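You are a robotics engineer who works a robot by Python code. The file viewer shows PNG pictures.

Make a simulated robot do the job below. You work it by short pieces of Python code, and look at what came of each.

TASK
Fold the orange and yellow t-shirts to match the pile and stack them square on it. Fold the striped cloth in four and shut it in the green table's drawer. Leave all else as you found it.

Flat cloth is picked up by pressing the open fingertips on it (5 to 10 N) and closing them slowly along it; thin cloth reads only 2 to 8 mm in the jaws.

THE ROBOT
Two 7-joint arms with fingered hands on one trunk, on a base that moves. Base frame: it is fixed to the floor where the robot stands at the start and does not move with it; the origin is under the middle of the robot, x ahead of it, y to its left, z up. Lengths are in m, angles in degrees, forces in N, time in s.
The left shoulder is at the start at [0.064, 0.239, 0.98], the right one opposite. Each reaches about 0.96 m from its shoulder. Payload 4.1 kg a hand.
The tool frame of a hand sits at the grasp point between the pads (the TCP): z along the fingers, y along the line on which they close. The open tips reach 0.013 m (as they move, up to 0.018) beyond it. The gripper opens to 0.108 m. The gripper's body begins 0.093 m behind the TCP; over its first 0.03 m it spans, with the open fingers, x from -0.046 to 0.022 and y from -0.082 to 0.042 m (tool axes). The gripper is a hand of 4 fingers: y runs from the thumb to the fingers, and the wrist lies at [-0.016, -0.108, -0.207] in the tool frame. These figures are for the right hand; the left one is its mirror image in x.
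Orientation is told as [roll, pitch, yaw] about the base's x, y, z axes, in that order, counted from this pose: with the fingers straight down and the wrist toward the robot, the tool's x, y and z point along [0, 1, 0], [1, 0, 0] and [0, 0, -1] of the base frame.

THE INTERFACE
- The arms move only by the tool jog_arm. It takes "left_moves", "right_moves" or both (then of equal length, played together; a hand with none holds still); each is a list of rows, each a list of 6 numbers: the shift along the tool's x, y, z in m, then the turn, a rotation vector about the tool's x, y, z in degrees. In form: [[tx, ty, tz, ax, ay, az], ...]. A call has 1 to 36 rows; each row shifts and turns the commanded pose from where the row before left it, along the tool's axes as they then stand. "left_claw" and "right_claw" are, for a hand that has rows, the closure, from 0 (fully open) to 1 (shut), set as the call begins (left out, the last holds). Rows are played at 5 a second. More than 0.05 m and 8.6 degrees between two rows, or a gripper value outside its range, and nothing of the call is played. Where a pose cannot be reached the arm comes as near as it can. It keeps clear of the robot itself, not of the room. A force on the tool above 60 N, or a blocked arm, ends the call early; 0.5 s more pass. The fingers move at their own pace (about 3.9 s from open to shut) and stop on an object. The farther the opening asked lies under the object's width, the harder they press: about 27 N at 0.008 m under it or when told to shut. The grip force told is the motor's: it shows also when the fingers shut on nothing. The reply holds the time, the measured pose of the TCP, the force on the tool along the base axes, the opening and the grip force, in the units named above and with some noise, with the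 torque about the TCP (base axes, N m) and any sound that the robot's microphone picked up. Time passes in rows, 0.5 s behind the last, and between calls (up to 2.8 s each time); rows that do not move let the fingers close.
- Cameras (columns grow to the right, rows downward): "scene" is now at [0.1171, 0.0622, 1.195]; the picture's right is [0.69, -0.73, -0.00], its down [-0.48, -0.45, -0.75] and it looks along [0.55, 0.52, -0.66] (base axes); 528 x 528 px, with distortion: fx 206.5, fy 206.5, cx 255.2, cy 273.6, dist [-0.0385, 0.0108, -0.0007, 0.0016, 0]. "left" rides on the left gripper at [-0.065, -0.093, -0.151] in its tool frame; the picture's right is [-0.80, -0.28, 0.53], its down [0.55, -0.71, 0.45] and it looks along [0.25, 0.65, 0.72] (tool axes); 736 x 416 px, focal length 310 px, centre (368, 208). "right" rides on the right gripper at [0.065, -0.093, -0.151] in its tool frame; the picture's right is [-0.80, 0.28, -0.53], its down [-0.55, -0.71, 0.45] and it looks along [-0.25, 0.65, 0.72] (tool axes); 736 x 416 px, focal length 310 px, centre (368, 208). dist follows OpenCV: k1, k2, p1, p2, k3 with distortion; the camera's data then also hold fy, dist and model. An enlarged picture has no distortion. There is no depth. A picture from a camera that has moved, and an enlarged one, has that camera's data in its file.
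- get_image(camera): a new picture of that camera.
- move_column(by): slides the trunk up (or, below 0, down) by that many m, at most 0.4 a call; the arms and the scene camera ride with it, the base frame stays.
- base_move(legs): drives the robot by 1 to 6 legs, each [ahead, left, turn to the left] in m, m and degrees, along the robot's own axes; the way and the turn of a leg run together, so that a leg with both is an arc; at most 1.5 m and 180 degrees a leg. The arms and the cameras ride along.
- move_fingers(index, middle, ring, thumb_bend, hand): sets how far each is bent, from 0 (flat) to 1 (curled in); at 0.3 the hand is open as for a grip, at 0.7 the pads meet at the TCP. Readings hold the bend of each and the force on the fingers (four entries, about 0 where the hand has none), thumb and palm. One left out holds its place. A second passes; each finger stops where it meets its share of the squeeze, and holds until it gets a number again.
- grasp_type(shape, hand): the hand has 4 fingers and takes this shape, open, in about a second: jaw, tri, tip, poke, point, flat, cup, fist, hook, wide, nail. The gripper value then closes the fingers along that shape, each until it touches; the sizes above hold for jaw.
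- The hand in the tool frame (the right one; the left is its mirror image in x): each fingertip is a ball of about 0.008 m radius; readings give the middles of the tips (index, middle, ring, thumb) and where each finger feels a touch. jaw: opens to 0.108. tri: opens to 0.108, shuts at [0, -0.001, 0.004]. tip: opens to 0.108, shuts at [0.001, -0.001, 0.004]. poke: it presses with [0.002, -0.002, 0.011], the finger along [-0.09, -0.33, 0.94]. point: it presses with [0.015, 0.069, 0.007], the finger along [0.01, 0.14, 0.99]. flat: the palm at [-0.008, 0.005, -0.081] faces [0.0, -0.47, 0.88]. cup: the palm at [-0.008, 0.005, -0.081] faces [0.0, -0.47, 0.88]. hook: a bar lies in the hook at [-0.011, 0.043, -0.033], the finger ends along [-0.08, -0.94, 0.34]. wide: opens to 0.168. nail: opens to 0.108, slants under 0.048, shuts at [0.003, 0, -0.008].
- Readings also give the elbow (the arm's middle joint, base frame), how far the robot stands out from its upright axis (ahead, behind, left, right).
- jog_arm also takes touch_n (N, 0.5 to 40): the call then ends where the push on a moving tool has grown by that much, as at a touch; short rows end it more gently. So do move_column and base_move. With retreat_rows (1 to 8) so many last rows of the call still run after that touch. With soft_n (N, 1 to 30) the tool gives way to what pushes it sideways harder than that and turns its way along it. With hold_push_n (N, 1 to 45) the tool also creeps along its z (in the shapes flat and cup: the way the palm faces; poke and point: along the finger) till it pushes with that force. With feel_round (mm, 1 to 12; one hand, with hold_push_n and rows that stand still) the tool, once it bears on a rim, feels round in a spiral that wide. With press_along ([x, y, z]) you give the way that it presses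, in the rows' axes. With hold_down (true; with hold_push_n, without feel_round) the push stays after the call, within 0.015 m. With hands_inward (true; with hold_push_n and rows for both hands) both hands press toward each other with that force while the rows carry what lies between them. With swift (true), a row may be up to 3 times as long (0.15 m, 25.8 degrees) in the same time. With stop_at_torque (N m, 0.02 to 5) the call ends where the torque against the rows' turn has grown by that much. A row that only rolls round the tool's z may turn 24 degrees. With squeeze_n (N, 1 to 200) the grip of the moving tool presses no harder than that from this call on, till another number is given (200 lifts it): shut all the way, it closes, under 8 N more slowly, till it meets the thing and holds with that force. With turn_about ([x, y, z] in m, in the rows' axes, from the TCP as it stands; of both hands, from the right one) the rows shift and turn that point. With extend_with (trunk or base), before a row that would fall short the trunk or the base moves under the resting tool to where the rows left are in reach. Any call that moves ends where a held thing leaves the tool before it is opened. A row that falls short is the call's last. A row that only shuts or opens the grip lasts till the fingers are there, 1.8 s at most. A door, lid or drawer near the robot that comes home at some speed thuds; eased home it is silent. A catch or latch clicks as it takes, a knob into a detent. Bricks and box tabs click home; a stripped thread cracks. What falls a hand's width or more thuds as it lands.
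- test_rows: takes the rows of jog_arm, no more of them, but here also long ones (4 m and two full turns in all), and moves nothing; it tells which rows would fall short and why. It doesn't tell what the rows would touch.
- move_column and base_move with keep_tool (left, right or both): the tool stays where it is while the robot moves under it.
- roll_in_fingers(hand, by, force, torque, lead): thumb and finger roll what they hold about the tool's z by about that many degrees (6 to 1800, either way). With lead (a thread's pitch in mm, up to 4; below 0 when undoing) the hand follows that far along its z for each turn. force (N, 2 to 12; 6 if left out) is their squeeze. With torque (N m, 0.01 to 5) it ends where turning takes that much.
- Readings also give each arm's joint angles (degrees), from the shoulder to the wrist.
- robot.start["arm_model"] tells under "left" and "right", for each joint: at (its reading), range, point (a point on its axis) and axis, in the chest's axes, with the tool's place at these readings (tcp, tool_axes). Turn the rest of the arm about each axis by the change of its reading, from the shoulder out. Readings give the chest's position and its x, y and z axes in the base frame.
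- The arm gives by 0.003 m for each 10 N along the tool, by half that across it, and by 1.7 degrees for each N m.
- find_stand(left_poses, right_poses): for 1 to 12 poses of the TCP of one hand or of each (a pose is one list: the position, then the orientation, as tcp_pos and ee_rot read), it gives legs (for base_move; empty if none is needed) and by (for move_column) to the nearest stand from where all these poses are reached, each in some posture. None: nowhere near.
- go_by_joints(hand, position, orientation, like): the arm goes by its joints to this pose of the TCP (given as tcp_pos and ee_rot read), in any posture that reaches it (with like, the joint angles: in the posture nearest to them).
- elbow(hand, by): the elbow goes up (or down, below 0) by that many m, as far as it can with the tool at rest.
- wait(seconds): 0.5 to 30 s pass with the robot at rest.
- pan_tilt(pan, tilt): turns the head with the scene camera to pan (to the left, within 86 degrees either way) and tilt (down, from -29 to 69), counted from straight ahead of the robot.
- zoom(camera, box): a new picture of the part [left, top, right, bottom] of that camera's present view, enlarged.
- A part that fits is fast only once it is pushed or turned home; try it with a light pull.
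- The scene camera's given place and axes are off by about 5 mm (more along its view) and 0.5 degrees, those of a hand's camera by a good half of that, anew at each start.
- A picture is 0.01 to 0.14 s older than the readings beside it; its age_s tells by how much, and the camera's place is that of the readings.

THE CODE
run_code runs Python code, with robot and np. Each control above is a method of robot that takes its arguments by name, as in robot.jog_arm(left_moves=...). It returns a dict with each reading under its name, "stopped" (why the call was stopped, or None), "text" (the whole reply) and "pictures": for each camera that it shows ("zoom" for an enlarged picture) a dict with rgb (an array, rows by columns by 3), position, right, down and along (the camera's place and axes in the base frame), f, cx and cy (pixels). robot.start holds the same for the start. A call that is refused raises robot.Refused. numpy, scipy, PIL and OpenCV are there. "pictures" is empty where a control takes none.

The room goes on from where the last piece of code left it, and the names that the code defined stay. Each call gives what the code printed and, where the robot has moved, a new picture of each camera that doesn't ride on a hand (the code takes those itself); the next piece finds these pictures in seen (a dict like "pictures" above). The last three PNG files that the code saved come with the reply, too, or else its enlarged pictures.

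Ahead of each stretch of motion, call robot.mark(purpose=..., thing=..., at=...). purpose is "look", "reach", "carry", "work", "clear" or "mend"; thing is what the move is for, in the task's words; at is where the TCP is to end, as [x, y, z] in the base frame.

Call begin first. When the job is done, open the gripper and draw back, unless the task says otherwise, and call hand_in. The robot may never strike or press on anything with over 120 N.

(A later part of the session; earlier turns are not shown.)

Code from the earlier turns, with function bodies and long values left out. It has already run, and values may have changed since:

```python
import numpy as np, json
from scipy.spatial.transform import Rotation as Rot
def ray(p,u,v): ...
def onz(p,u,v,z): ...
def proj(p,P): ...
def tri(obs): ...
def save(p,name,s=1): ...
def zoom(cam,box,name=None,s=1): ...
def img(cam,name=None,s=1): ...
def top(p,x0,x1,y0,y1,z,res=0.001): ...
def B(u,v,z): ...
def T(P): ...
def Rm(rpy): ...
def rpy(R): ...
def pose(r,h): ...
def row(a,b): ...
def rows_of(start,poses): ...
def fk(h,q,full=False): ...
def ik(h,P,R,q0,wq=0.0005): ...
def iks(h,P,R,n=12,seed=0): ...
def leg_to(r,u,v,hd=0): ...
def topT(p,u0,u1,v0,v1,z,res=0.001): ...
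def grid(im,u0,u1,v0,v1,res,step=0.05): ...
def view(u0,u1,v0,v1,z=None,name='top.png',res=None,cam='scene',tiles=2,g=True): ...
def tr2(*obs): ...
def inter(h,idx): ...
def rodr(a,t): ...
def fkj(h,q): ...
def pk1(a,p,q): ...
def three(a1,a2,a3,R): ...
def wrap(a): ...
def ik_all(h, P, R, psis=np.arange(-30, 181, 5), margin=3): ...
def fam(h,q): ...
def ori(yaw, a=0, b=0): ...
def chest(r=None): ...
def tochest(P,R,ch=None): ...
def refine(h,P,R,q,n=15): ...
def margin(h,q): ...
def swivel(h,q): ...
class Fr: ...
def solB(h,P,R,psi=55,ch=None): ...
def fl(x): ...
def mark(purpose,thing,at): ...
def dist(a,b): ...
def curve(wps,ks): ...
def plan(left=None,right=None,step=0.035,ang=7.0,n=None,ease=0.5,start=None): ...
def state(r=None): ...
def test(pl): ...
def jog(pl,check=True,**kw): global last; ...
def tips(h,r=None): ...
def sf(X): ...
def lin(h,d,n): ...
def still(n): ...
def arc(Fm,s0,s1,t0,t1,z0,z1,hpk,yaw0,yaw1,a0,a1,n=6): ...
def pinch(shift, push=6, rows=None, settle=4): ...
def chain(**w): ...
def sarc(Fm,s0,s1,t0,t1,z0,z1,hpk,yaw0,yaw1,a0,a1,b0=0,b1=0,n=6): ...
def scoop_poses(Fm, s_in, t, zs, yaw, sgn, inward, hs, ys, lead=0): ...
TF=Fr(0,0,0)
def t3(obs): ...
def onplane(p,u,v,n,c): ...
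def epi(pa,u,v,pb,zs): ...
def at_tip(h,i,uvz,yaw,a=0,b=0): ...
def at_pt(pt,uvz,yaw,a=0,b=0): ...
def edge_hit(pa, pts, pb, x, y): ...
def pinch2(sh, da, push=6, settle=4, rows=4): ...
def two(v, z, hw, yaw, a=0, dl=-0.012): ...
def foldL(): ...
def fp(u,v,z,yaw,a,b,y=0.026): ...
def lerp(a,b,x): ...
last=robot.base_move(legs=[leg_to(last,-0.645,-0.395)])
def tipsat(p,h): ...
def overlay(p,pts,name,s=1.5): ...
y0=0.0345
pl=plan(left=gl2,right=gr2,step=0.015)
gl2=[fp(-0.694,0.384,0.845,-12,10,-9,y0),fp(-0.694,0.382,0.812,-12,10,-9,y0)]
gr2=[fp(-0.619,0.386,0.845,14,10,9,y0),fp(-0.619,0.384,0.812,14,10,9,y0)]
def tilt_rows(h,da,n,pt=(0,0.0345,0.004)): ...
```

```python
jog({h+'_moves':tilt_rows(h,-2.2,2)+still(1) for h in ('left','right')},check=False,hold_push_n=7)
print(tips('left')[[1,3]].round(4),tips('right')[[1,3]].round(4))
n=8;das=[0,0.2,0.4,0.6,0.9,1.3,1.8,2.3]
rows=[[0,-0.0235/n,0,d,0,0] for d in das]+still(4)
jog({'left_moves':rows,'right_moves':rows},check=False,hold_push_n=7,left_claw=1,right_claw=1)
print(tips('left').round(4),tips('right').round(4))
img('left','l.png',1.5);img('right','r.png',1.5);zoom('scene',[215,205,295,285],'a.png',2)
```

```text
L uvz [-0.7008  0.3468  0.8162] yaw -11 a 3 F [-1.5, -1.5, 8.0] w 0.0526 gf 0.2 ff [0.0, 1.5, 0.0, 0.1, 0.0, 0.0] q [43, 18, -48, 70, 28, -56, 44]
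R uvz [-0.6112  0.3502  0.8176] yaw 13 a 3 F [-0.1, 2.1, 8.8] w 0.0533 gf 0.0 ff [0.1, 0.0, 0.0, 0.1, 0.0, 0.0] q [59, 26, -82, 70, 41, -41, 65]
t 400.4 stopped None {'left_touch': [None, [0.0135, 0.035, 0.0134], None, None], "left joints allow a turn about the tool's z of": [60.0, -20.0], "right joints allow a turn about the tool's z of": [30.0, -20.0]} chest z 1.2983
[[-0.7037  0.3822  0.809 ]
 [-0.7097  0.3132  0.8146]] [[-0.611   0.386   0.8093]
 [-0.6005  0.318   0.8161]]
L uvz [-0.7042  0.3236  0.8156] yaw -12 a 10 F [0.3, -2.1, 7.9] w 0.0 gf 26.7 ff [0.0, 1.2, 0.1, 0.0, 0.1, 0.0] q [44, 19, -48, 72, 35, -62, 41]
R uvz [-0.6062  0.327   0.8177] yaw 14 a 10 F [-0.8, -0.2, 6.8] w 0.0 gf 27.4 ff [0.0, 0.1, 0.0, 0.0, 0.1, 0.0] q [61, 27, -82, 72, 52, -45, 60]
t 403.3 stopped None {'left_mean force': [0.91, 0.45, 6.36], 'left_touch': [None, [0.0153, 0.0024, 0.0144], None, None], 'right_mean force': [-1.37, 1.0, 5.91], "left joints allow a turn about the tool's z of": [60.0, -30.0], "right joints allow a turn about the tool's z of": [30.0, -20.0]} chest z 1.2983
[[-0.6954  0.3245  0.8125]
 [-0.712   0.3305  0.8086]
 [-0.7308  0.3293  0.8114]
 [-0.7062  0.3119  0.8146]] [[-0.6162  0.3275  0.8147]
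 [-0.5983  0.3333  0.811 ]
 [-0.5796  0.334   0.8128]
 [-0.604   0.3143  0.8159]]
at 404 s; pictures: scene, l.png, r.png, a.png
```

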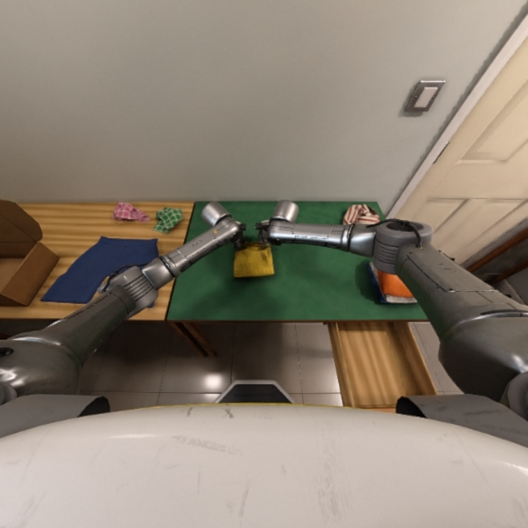

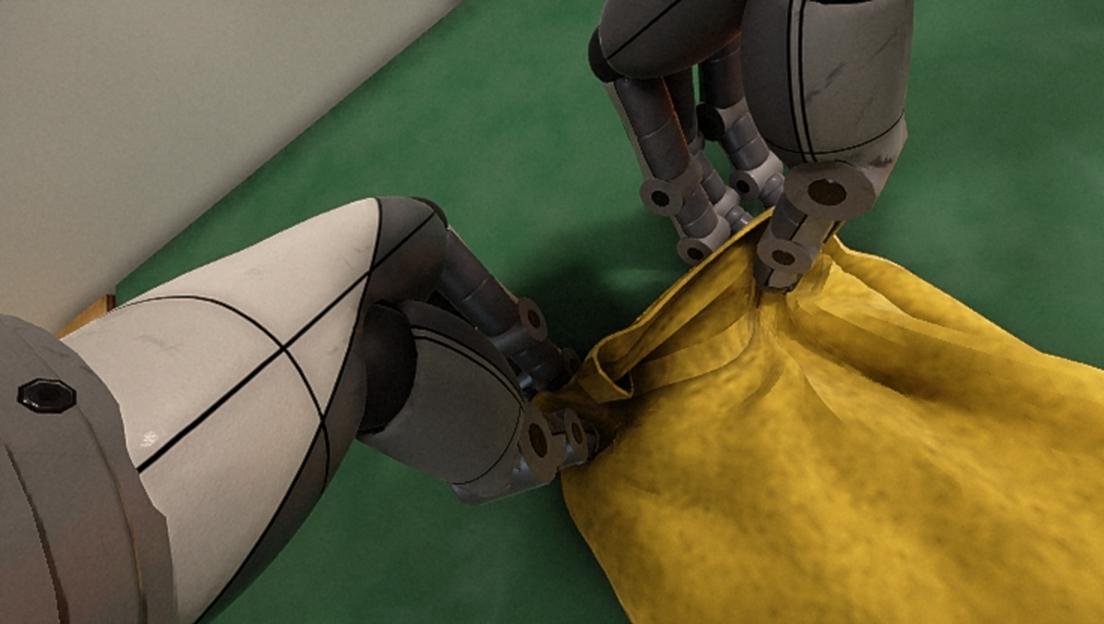

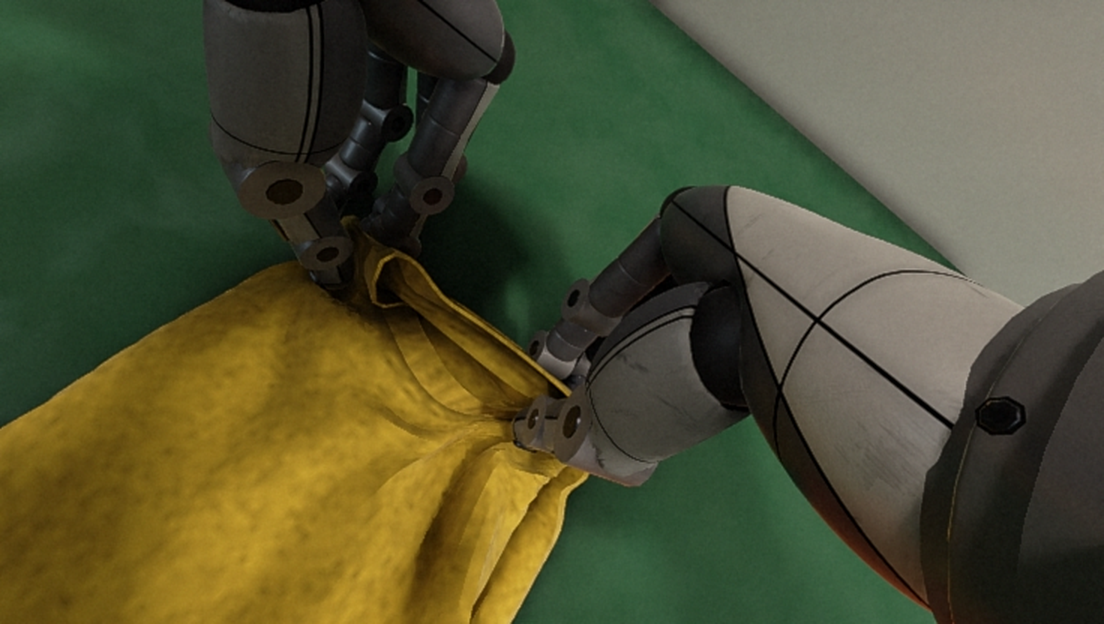

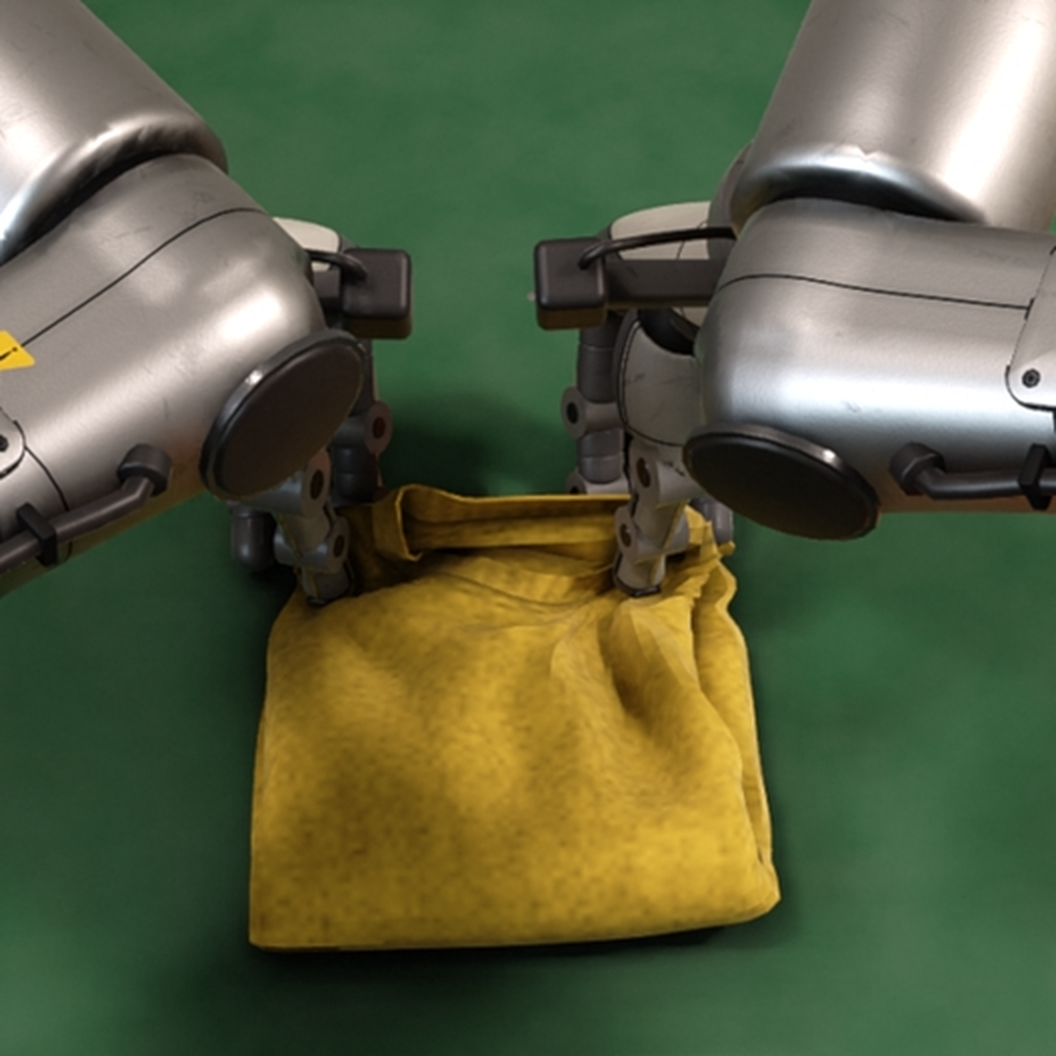

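```python
def YP(uc,v,z,a=10,dv=0.0035,hw=0.049):
    return TF.pose(uc-hw,v-dv/2,z,-12,a,-9),TF.pose(uc+hw,v+dv/2,z,14,a,9)
w=[YP(-0.655,0.324,0.84),YP(-0.655,0.305,0.89,8)]
mark('carry','yellow t-shirt',w[-1][1])
jog(plan(left=[x[0] for x in w],right=[x[1] for x in w],step=0.012,ease=0.3))
img('left','l.png',1.5);img('right','r.png',1.5);zoom('scene',[205,195,305,295],'a.png',2)
```

```text
8 rows: ok
L uvz [-0.7038  0.3036  0.8861] yaw -12 a 8 F [2.5, -1.0, -1.7] w 0.0 gf 12.7 ff [0.0, 0.0, 0.1, 0.0, 0.0, 0.0] q [43, 23, -46, 88, 33, -73, 46]
R uvz [-0.6062  0.3069  0.8868] yaw 14 a 8 F [-1.7, -0.6, 1.0] w 0.0 gf 26.6 ff [0.0, 0.0, 0.0, 0.0, 0.1, 0.0] q [63, 35, -80, 88, 47, -52, 68]
t 406.3 stopped None {"left joints allow a turn about the tool's z of": [90.0, -30.0], "right joints allow a turn about the tool's z of": [40.0, -30.0]} chest z 1.2977
at 406 s; pictures: scene, l.png, r.png, a.png
```

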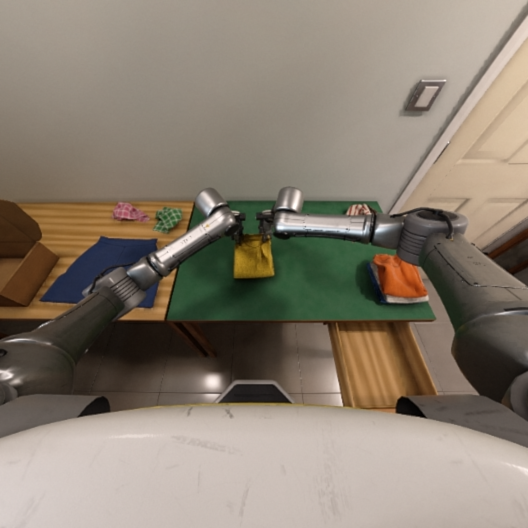

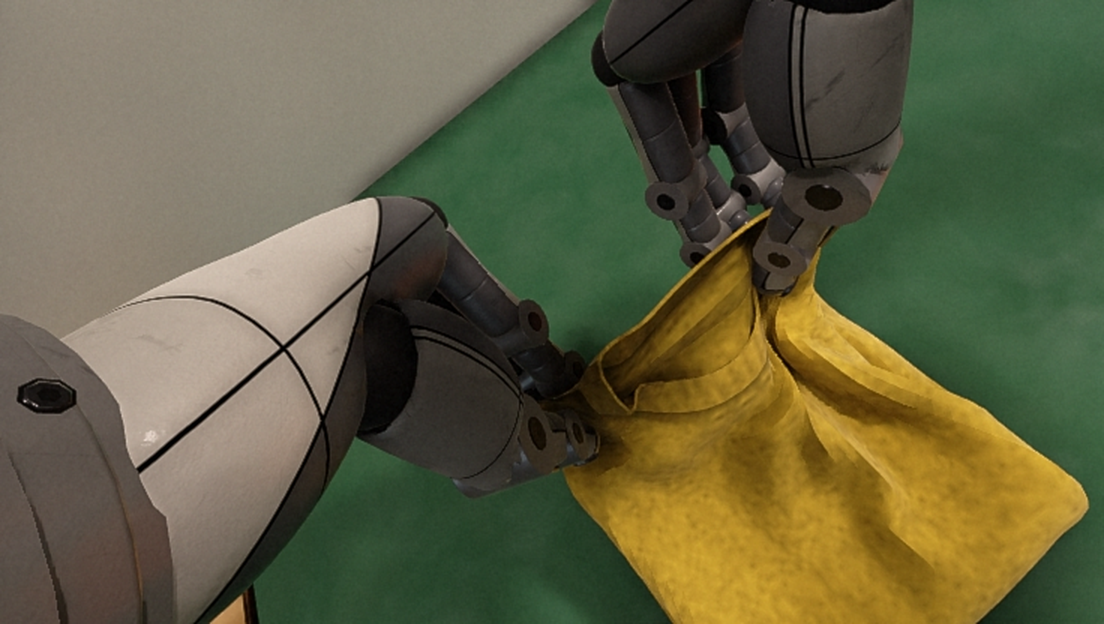

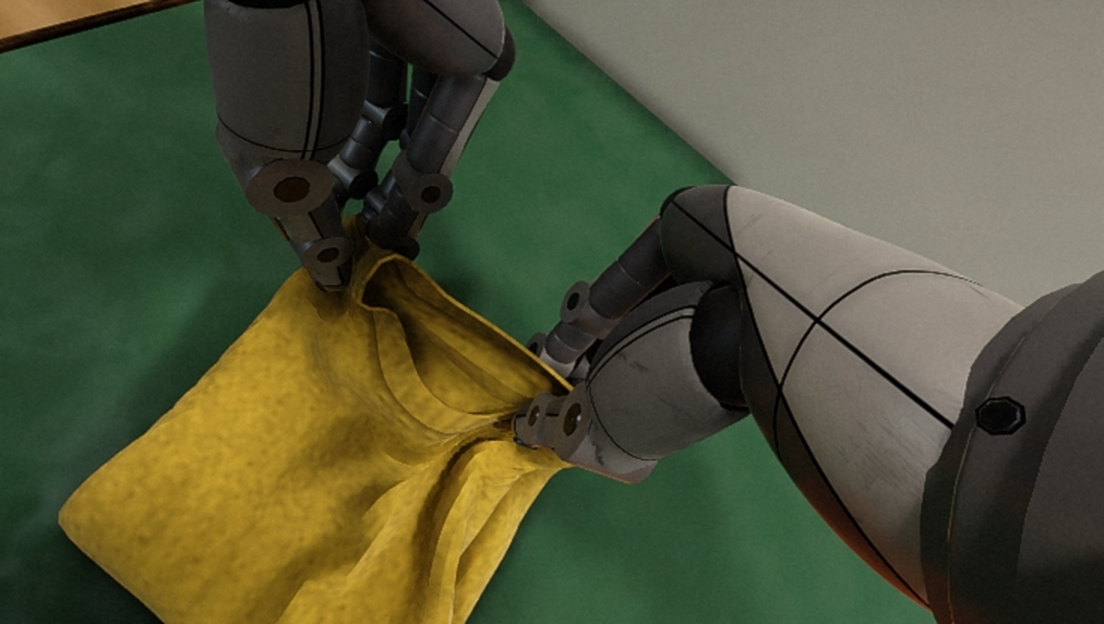

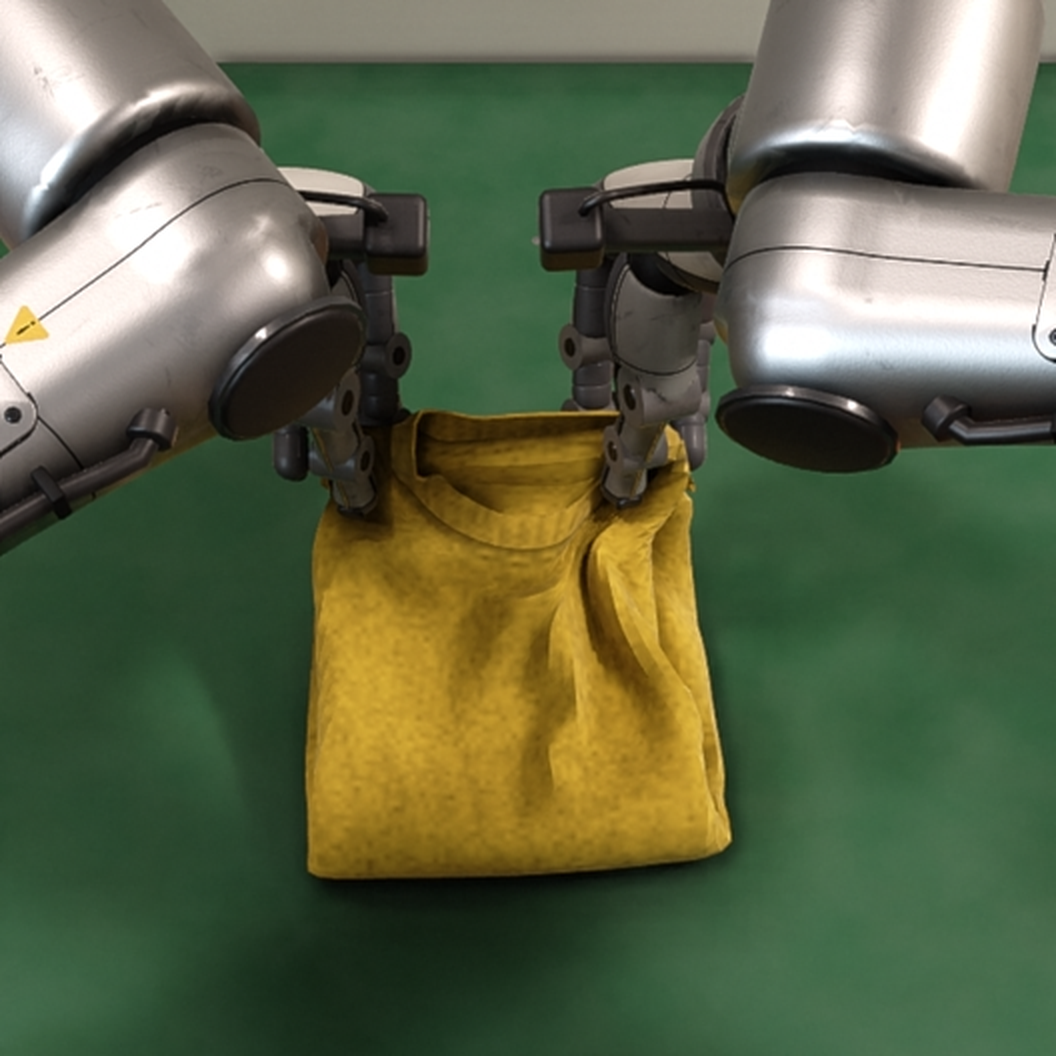

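```python
r=robot.get_image(camera='left')
print([k for k in r.keys()])
print(r.get('left_gripper_force'),r.get('right_gripper_force'))
zoom('left',[300,190,460,350],'l.png',1.3)
zoom('right',[140,90,320,270],'r.png',1.3)
zoom('scene',[228,228,258,258],'a.png',2)
```

```text
['stopped', 'text', 'taken', 'pictures']
None None
at 406 s; pictures: l.png, r.png, a.png
```

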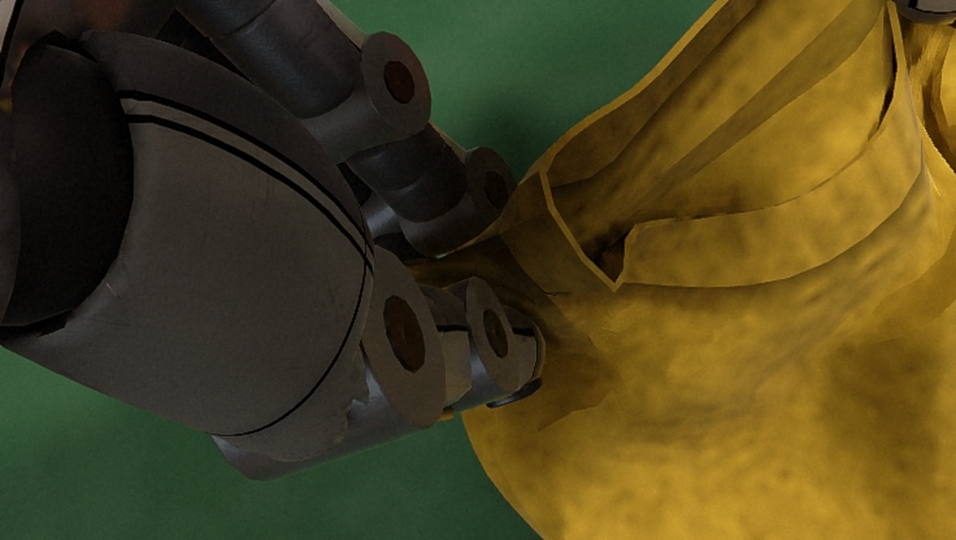

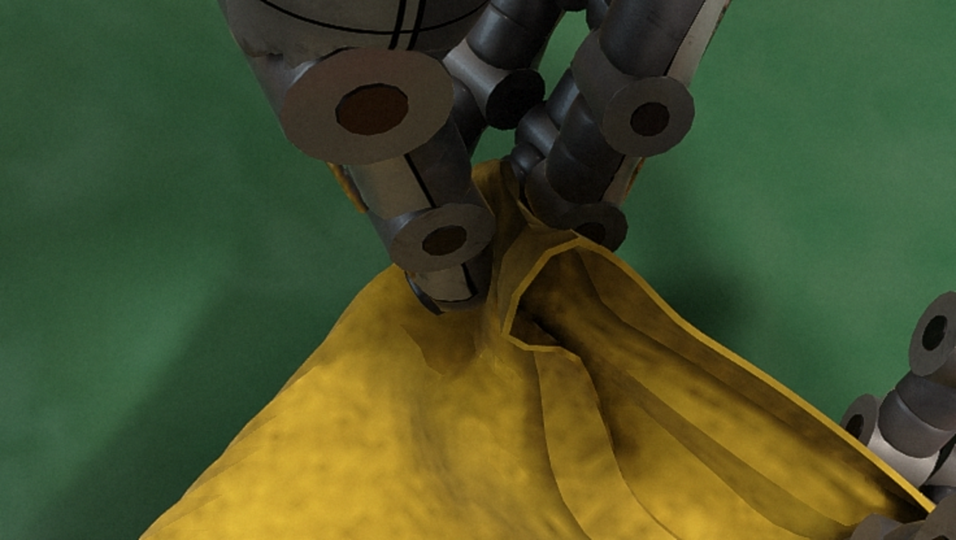

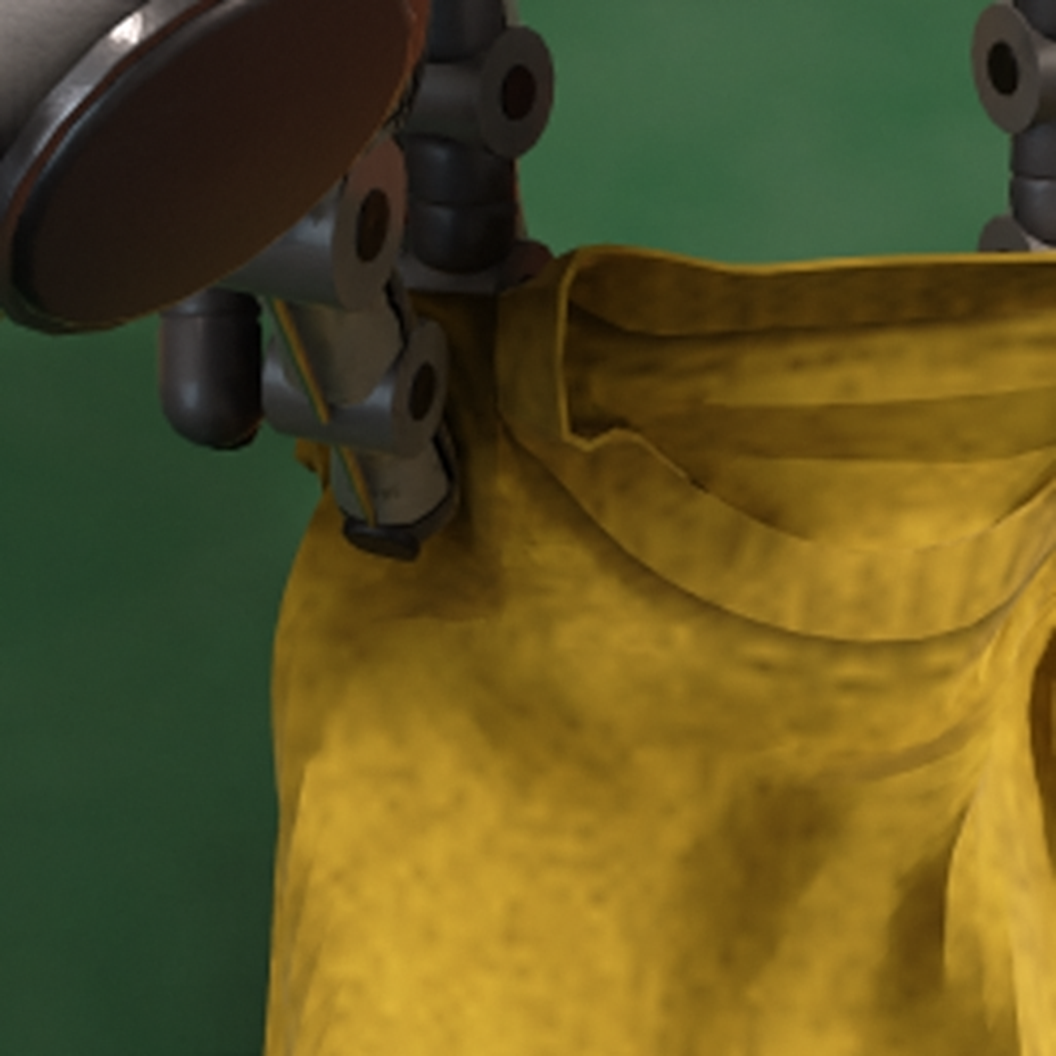

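```python
w=[YP(-0.655,0.28,0.925,5),YP(-0.655,0.245,0.965,2)]
mark('carry','yellow t-shirt',w[-1][1])
jog(plan(left=[x[0] for x in w],right=[x[1] for x in w],step=0.018,ease=0.3))
img('left','l.png',1.5);img('right','r.png',1.5);zoom('scene',[205,195,305,295],'a.png',2)
```

```text
7 rows: ok
L uvz [-0.7046  0.243   0.9653] yaw -12 a 2 F [0.7, -0.5, 0.0] w 0.0 gf 12.3 ff [0.0, 0.1, 0.1, 0.0, 0.0, 0.0] q [39, 28, -44, 111, 28, -83, 54]
R uvz [-0.605   0.2466  0.9648] yaw 14 a 2 F [-0.8, 1.0, -0.9] w 0.0 gf 26.9 ff [0.1, 0.1, 0.0, 0.1, 0.0, 0.0] q [62, 44, -76, 111, 38, -62, 79]
t 408.5 stopped None {"left joints allow a turn about the tool's z of": [220.0, -40.0], "right joints allow a turn about the tool's z of": [50.0, -40.0]} chest z 1.2979
at 409 s; pictures: scene, l.png, r.png, a.png
```

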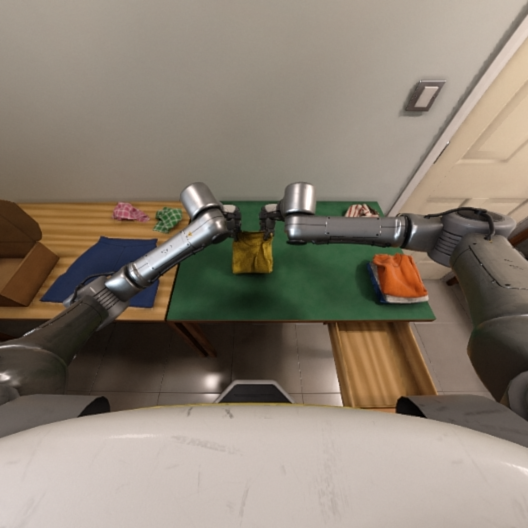

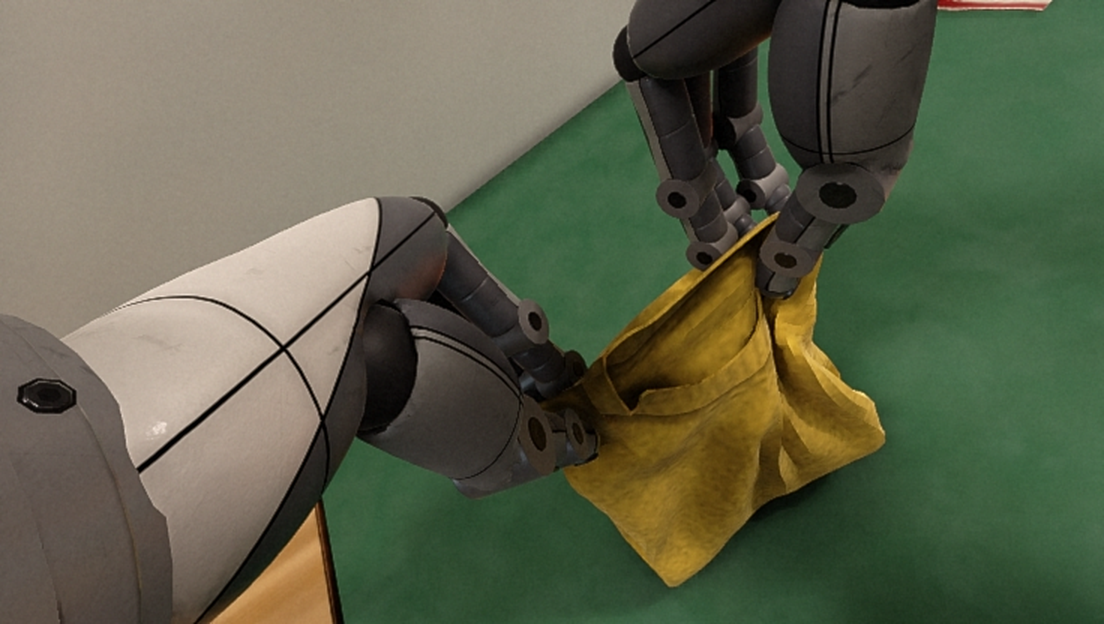

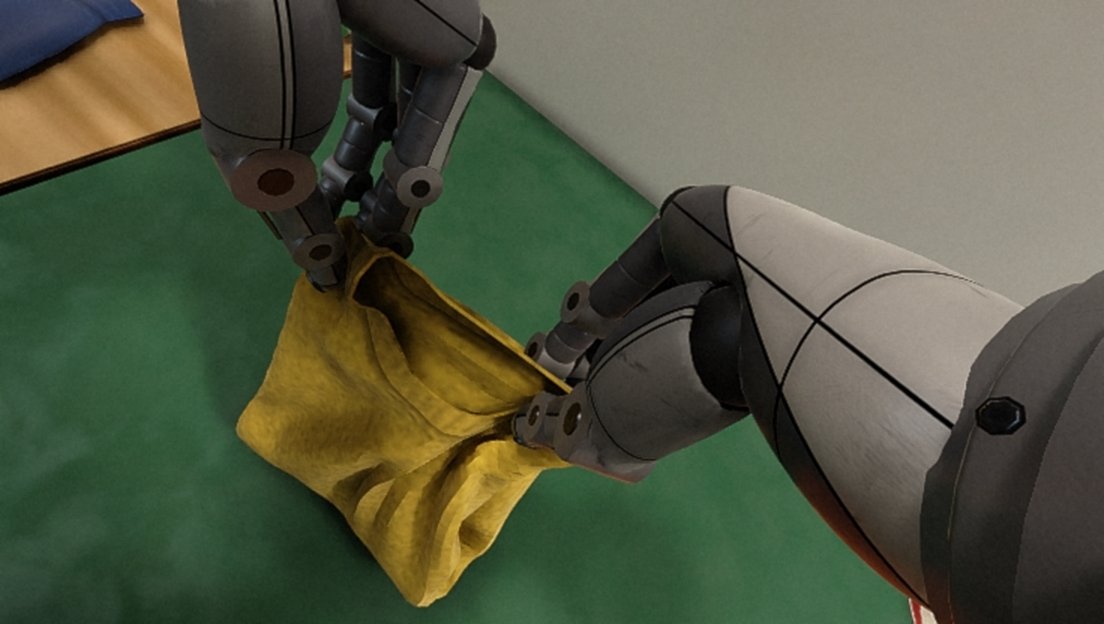

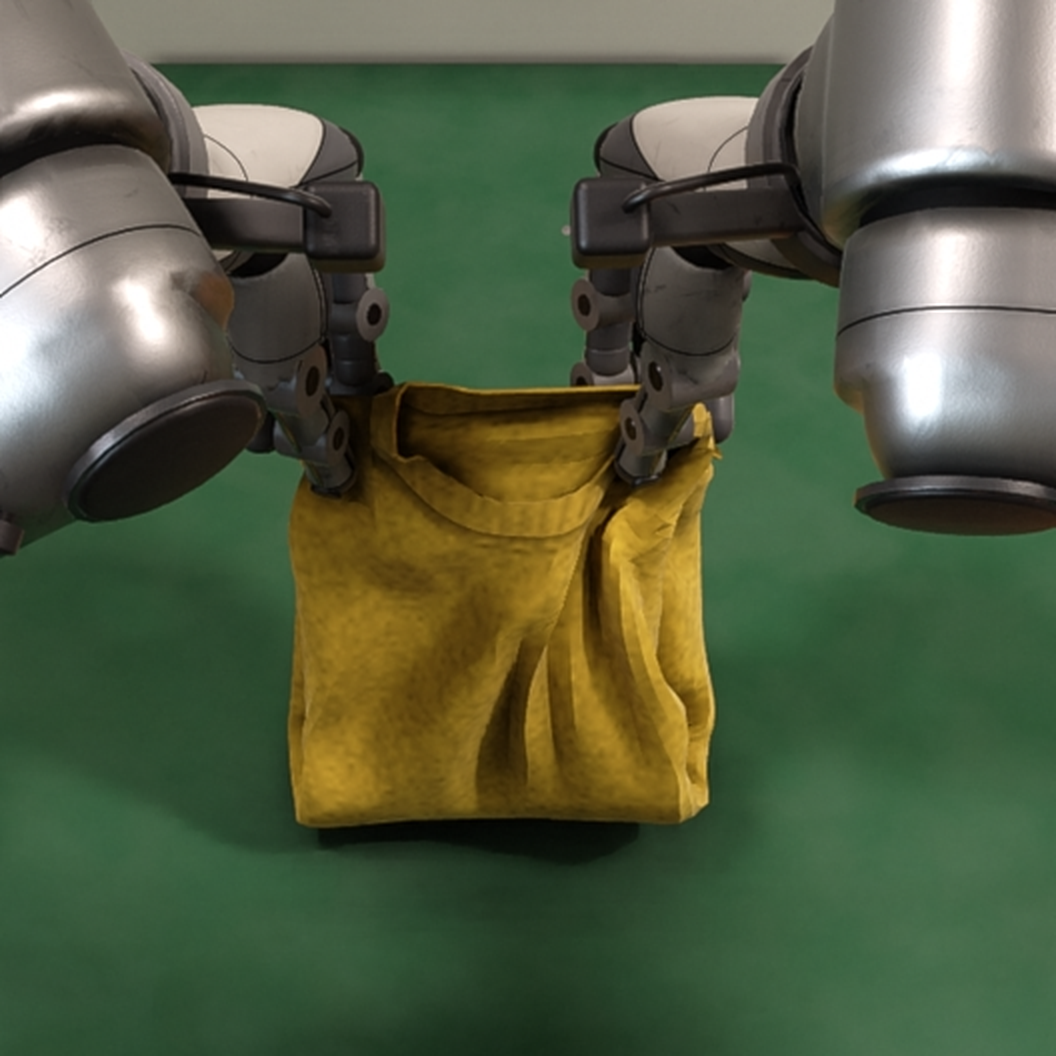

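```python
pL=img('left');pR=img('right');pS=zoom('scene',[205,195,305,295])
print(t3([(pL,672/1.5,585/1.5),(pR,237/1.5,428/1.5),(pS,299/2,822/2)]))
print(t3([(pL,885/1.5,437/1.5),(pR,422/1.5,605/1.5),(pS,683/2,822/2)]))
pts=[(-0.728,0.365,0.8),(-0.573,0.365,0.8),(-0.728,0.3,0.8),(-0.573,0.3,0.8),(-0.728,0.24,0.8),(-0.573,0.24,0.8)]
overlay(pL,pts,'l.png');overlay(pR,pts,'r.png')
view(-0.3,0.05,-0.02,0.33,z=0.87)
```

```text
(array([-0.7288,  0.1925,  0.8115]), array([0.0048, 0.0009, 0.0042]))
(array([-0.5844,  0.1829,  0.8293]), array([0.0038, 0.0011, 0.0049]))
at 409 s; pictures: l.png, r.png, top.png
```

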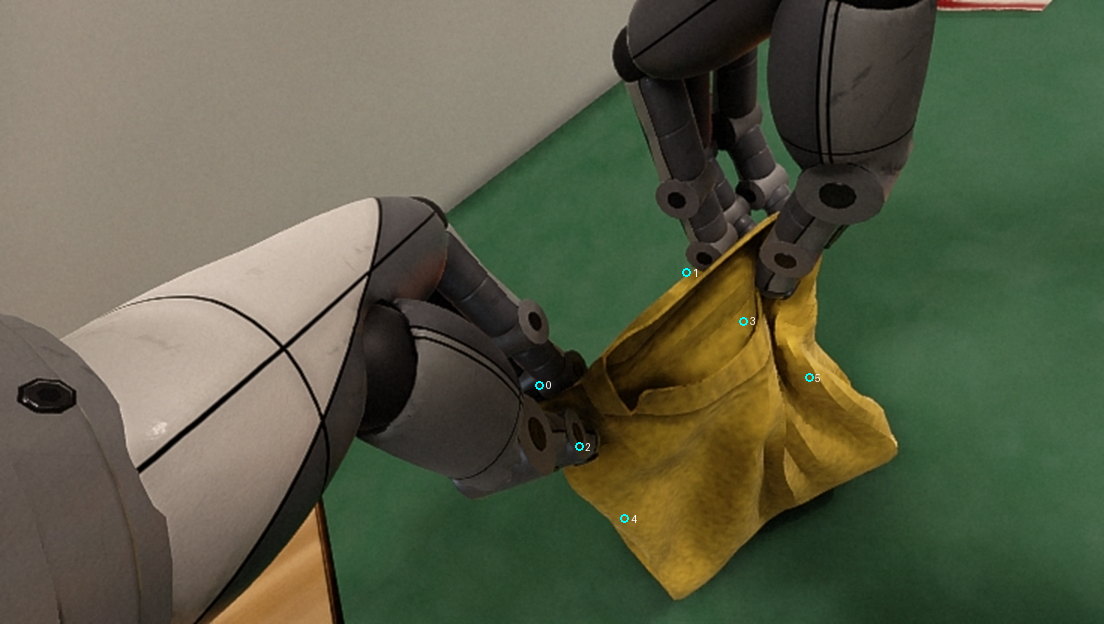

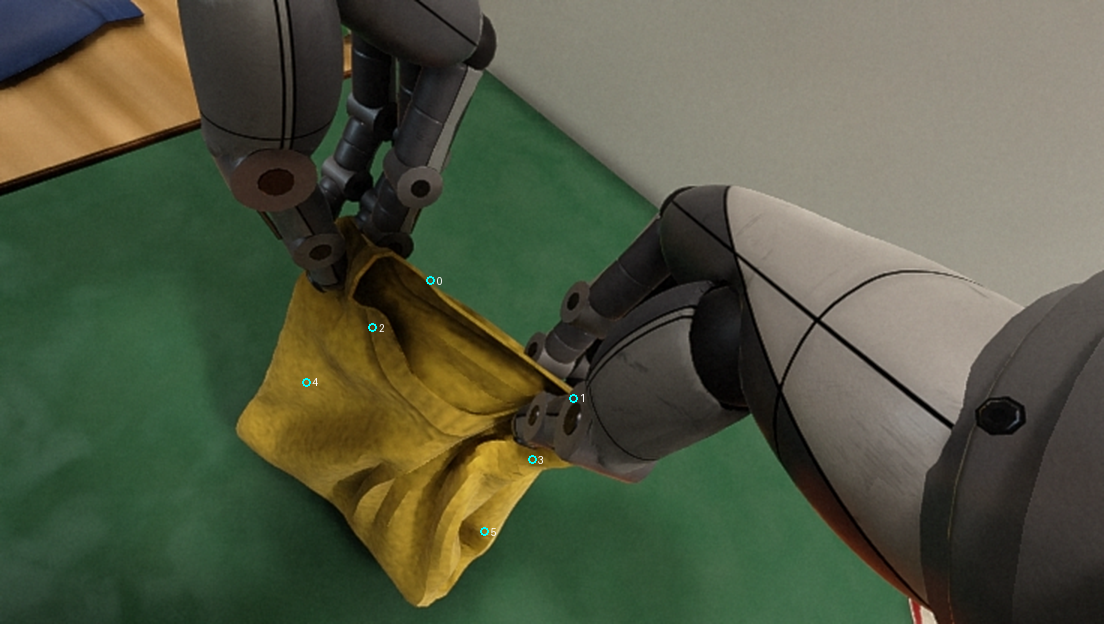

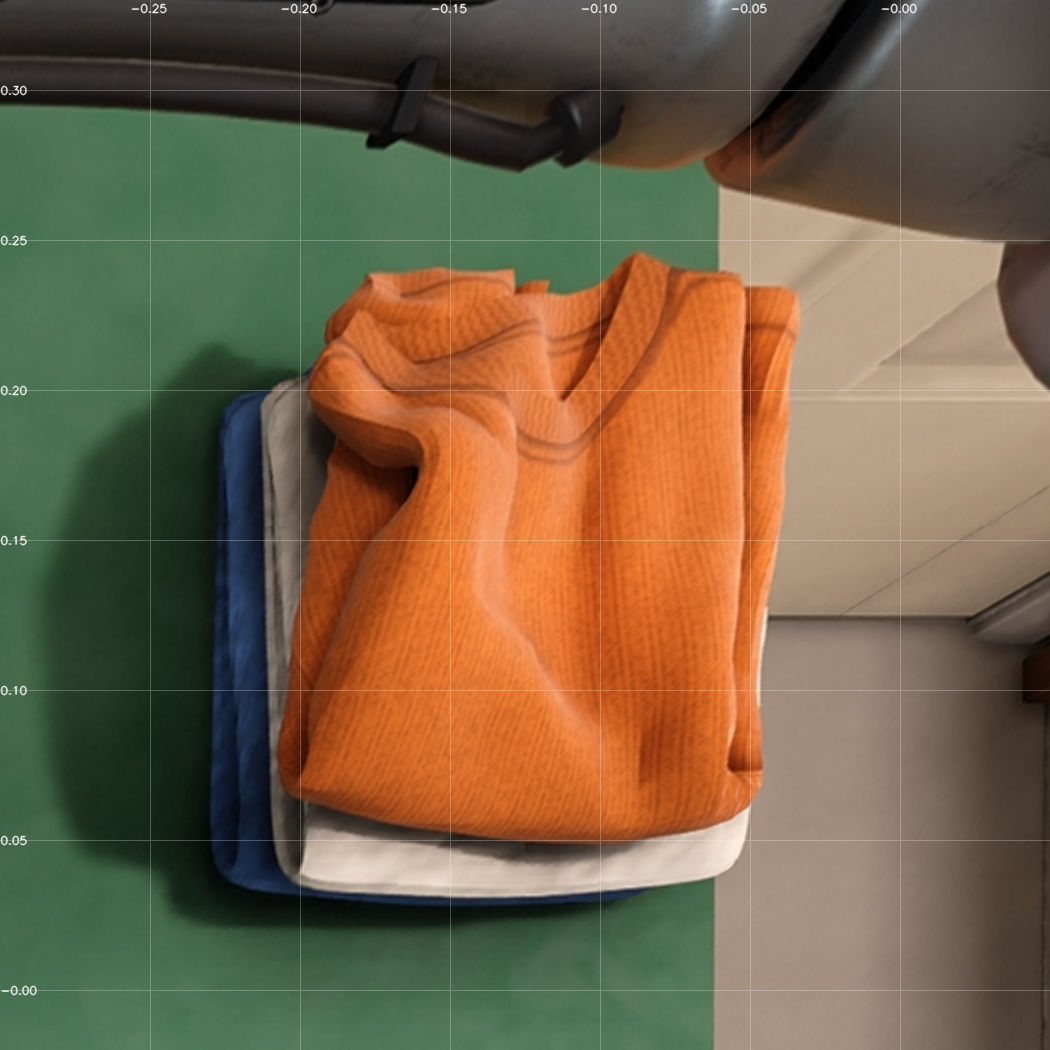

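```python
w=[YP(-0.655,0.215,1.015,2),YP(-0.655,0.19,1.075,2)]
mark('carry','yellow t-shirt',TF.pose(-0.061,0.085,1.075,14,2,9))
jog(plan(left=[x[0] for x in w],right=[x[1] for x in w],step=0.022,ease=0.5))
img('left','l.png',1.5);img('right','r.png',1.5);zoom('scene',[195,185,315,305],'a.png',2)
```

```text
7 rows: ok
L uvz [-0.7041  0.1876  1.075 ] yaw -12 a 2 F [0.8, -0.6, -1.1] w 0.0 gf 12.3 ff [0.1, 0.0, 0.0, 0.0, 0.0, 0.0] q [44, 30, -38, 127, 36, -101, 60]
R uvz [-0.606   0.1907  1.074 ] yaw 14 a 2 F [-1.4, -0.1, -1.5] w 0.0 gf 26.4 ff [0.1, 0.0, 0.0, 0.1, 0.1, 0.1] q [70, 50, -72, 127, 46, -74, 85]
t 410.7 stopped None {"left joints allow a turn about the tool's z of": [240.0, -60.0], "right joints allow a turn about the tool's z of": [50.0, -240.0]} chest z 1.2983
at 412 s; pictures: scene, l.png, r.png, a.png
```

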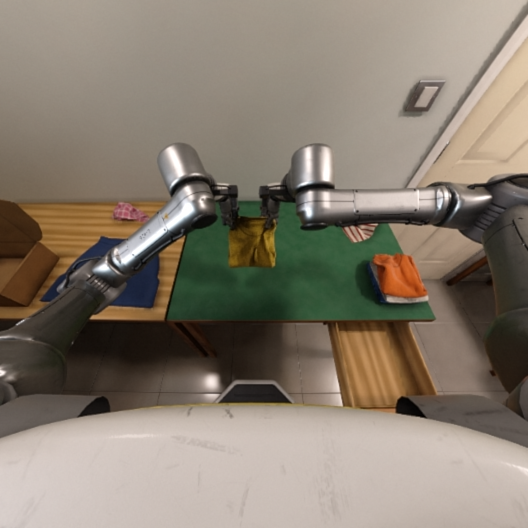

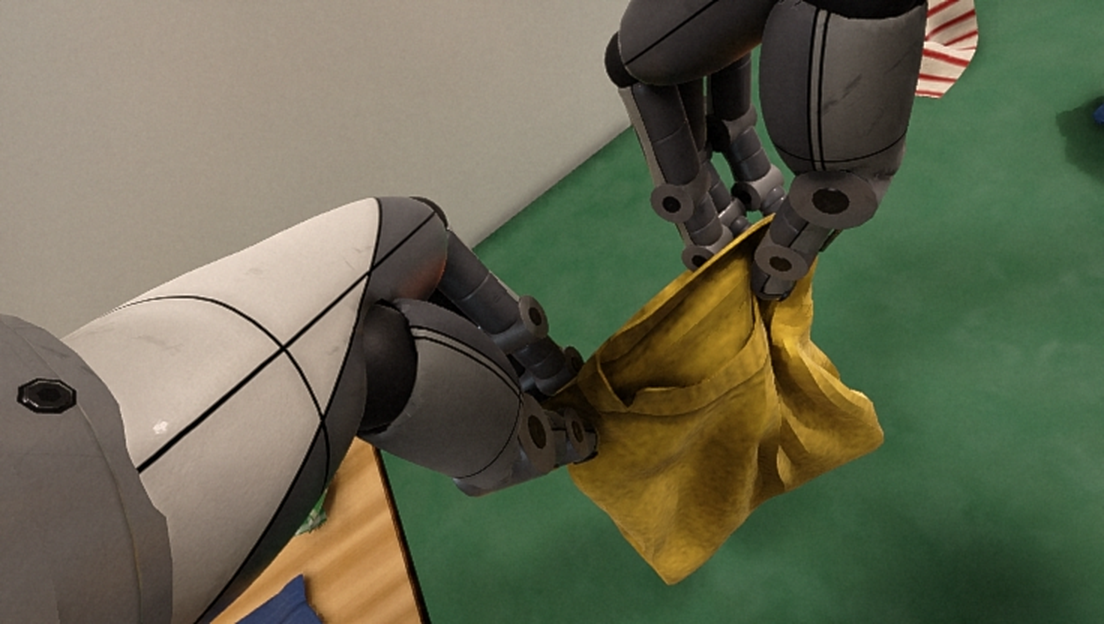

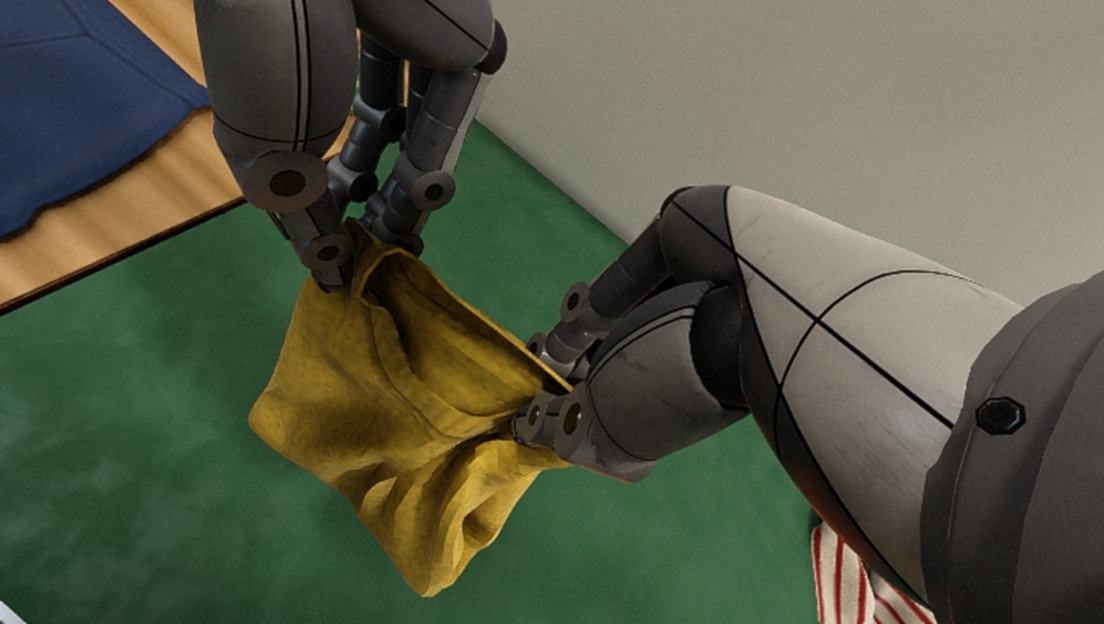

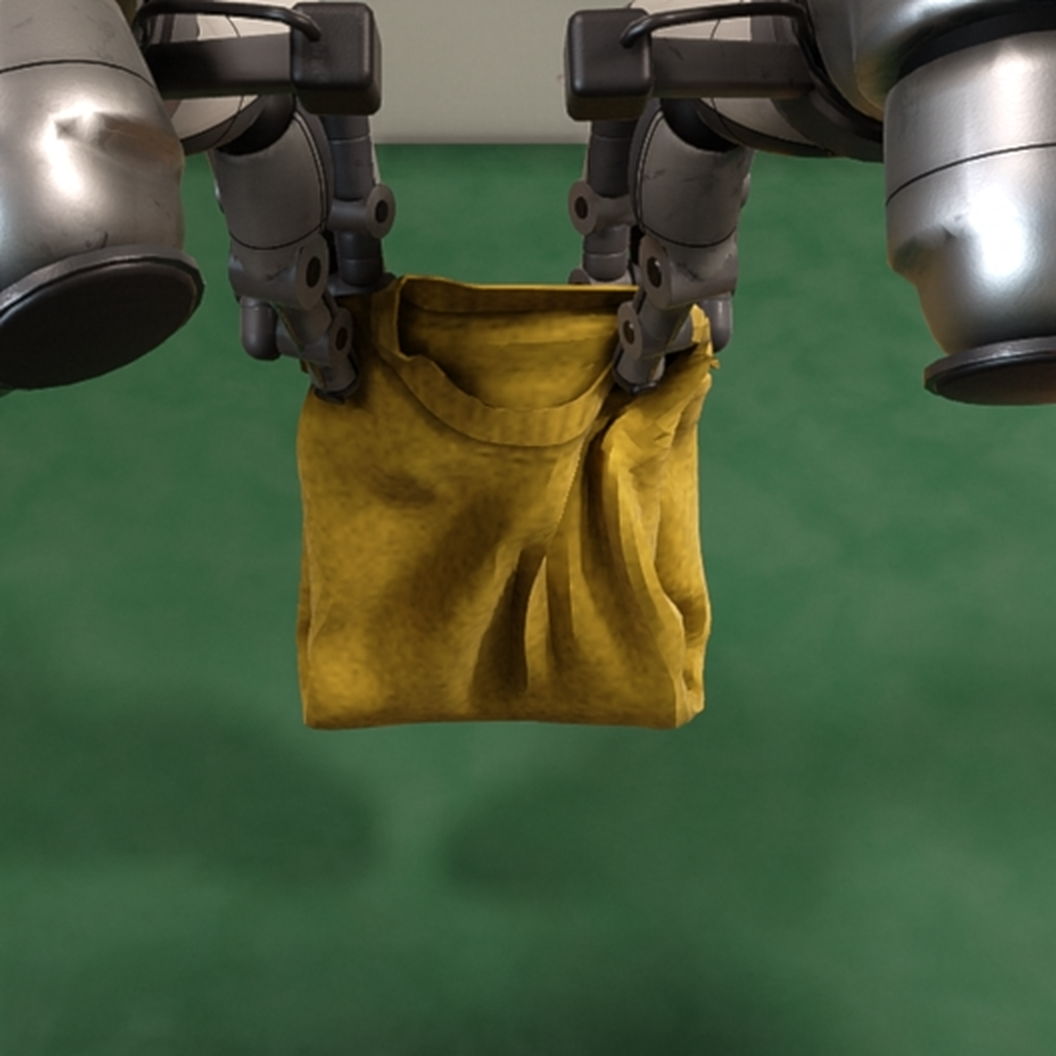

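```python
mark('carry','yellow t-shirt',TF.pose(-0.061,0.12,1.075,14,2,9))
last=robot.base_move(legs=[leg_to(last,-0.099,-0.468)]);state()
pL=img('left','l.png',1.5);pR=img('right','r.png',1.5);pS=zoom('scene',[195,185,315,305],'a.png',2)
```

```text
L uvz [-0.1648  0.1174  1.0749] yaw -13 a 2 F [1.7, -1.7, -0.1] w 0.0 gf 12.4 ff [0.1, 0.1, 0.0, 0.0, 0.0, 0.1] q [44, 30, -38, 127, 36, -101, 60]
R uvz [-0.0675  0.1201  1.074 ] yaw 14 a 2 F [-1.8, -0.5, 0.3] w 0.0 gf 26.5 ff [0.0, 0.0, 0.1, 0.0, 0.0, 0.0] q [70, 50, -72, 127, 46, -74, 85]
t 415.5 stopped None {} chest z 1.2983
at 416 s; pictures: scene, l.png, r.png, a.png
```

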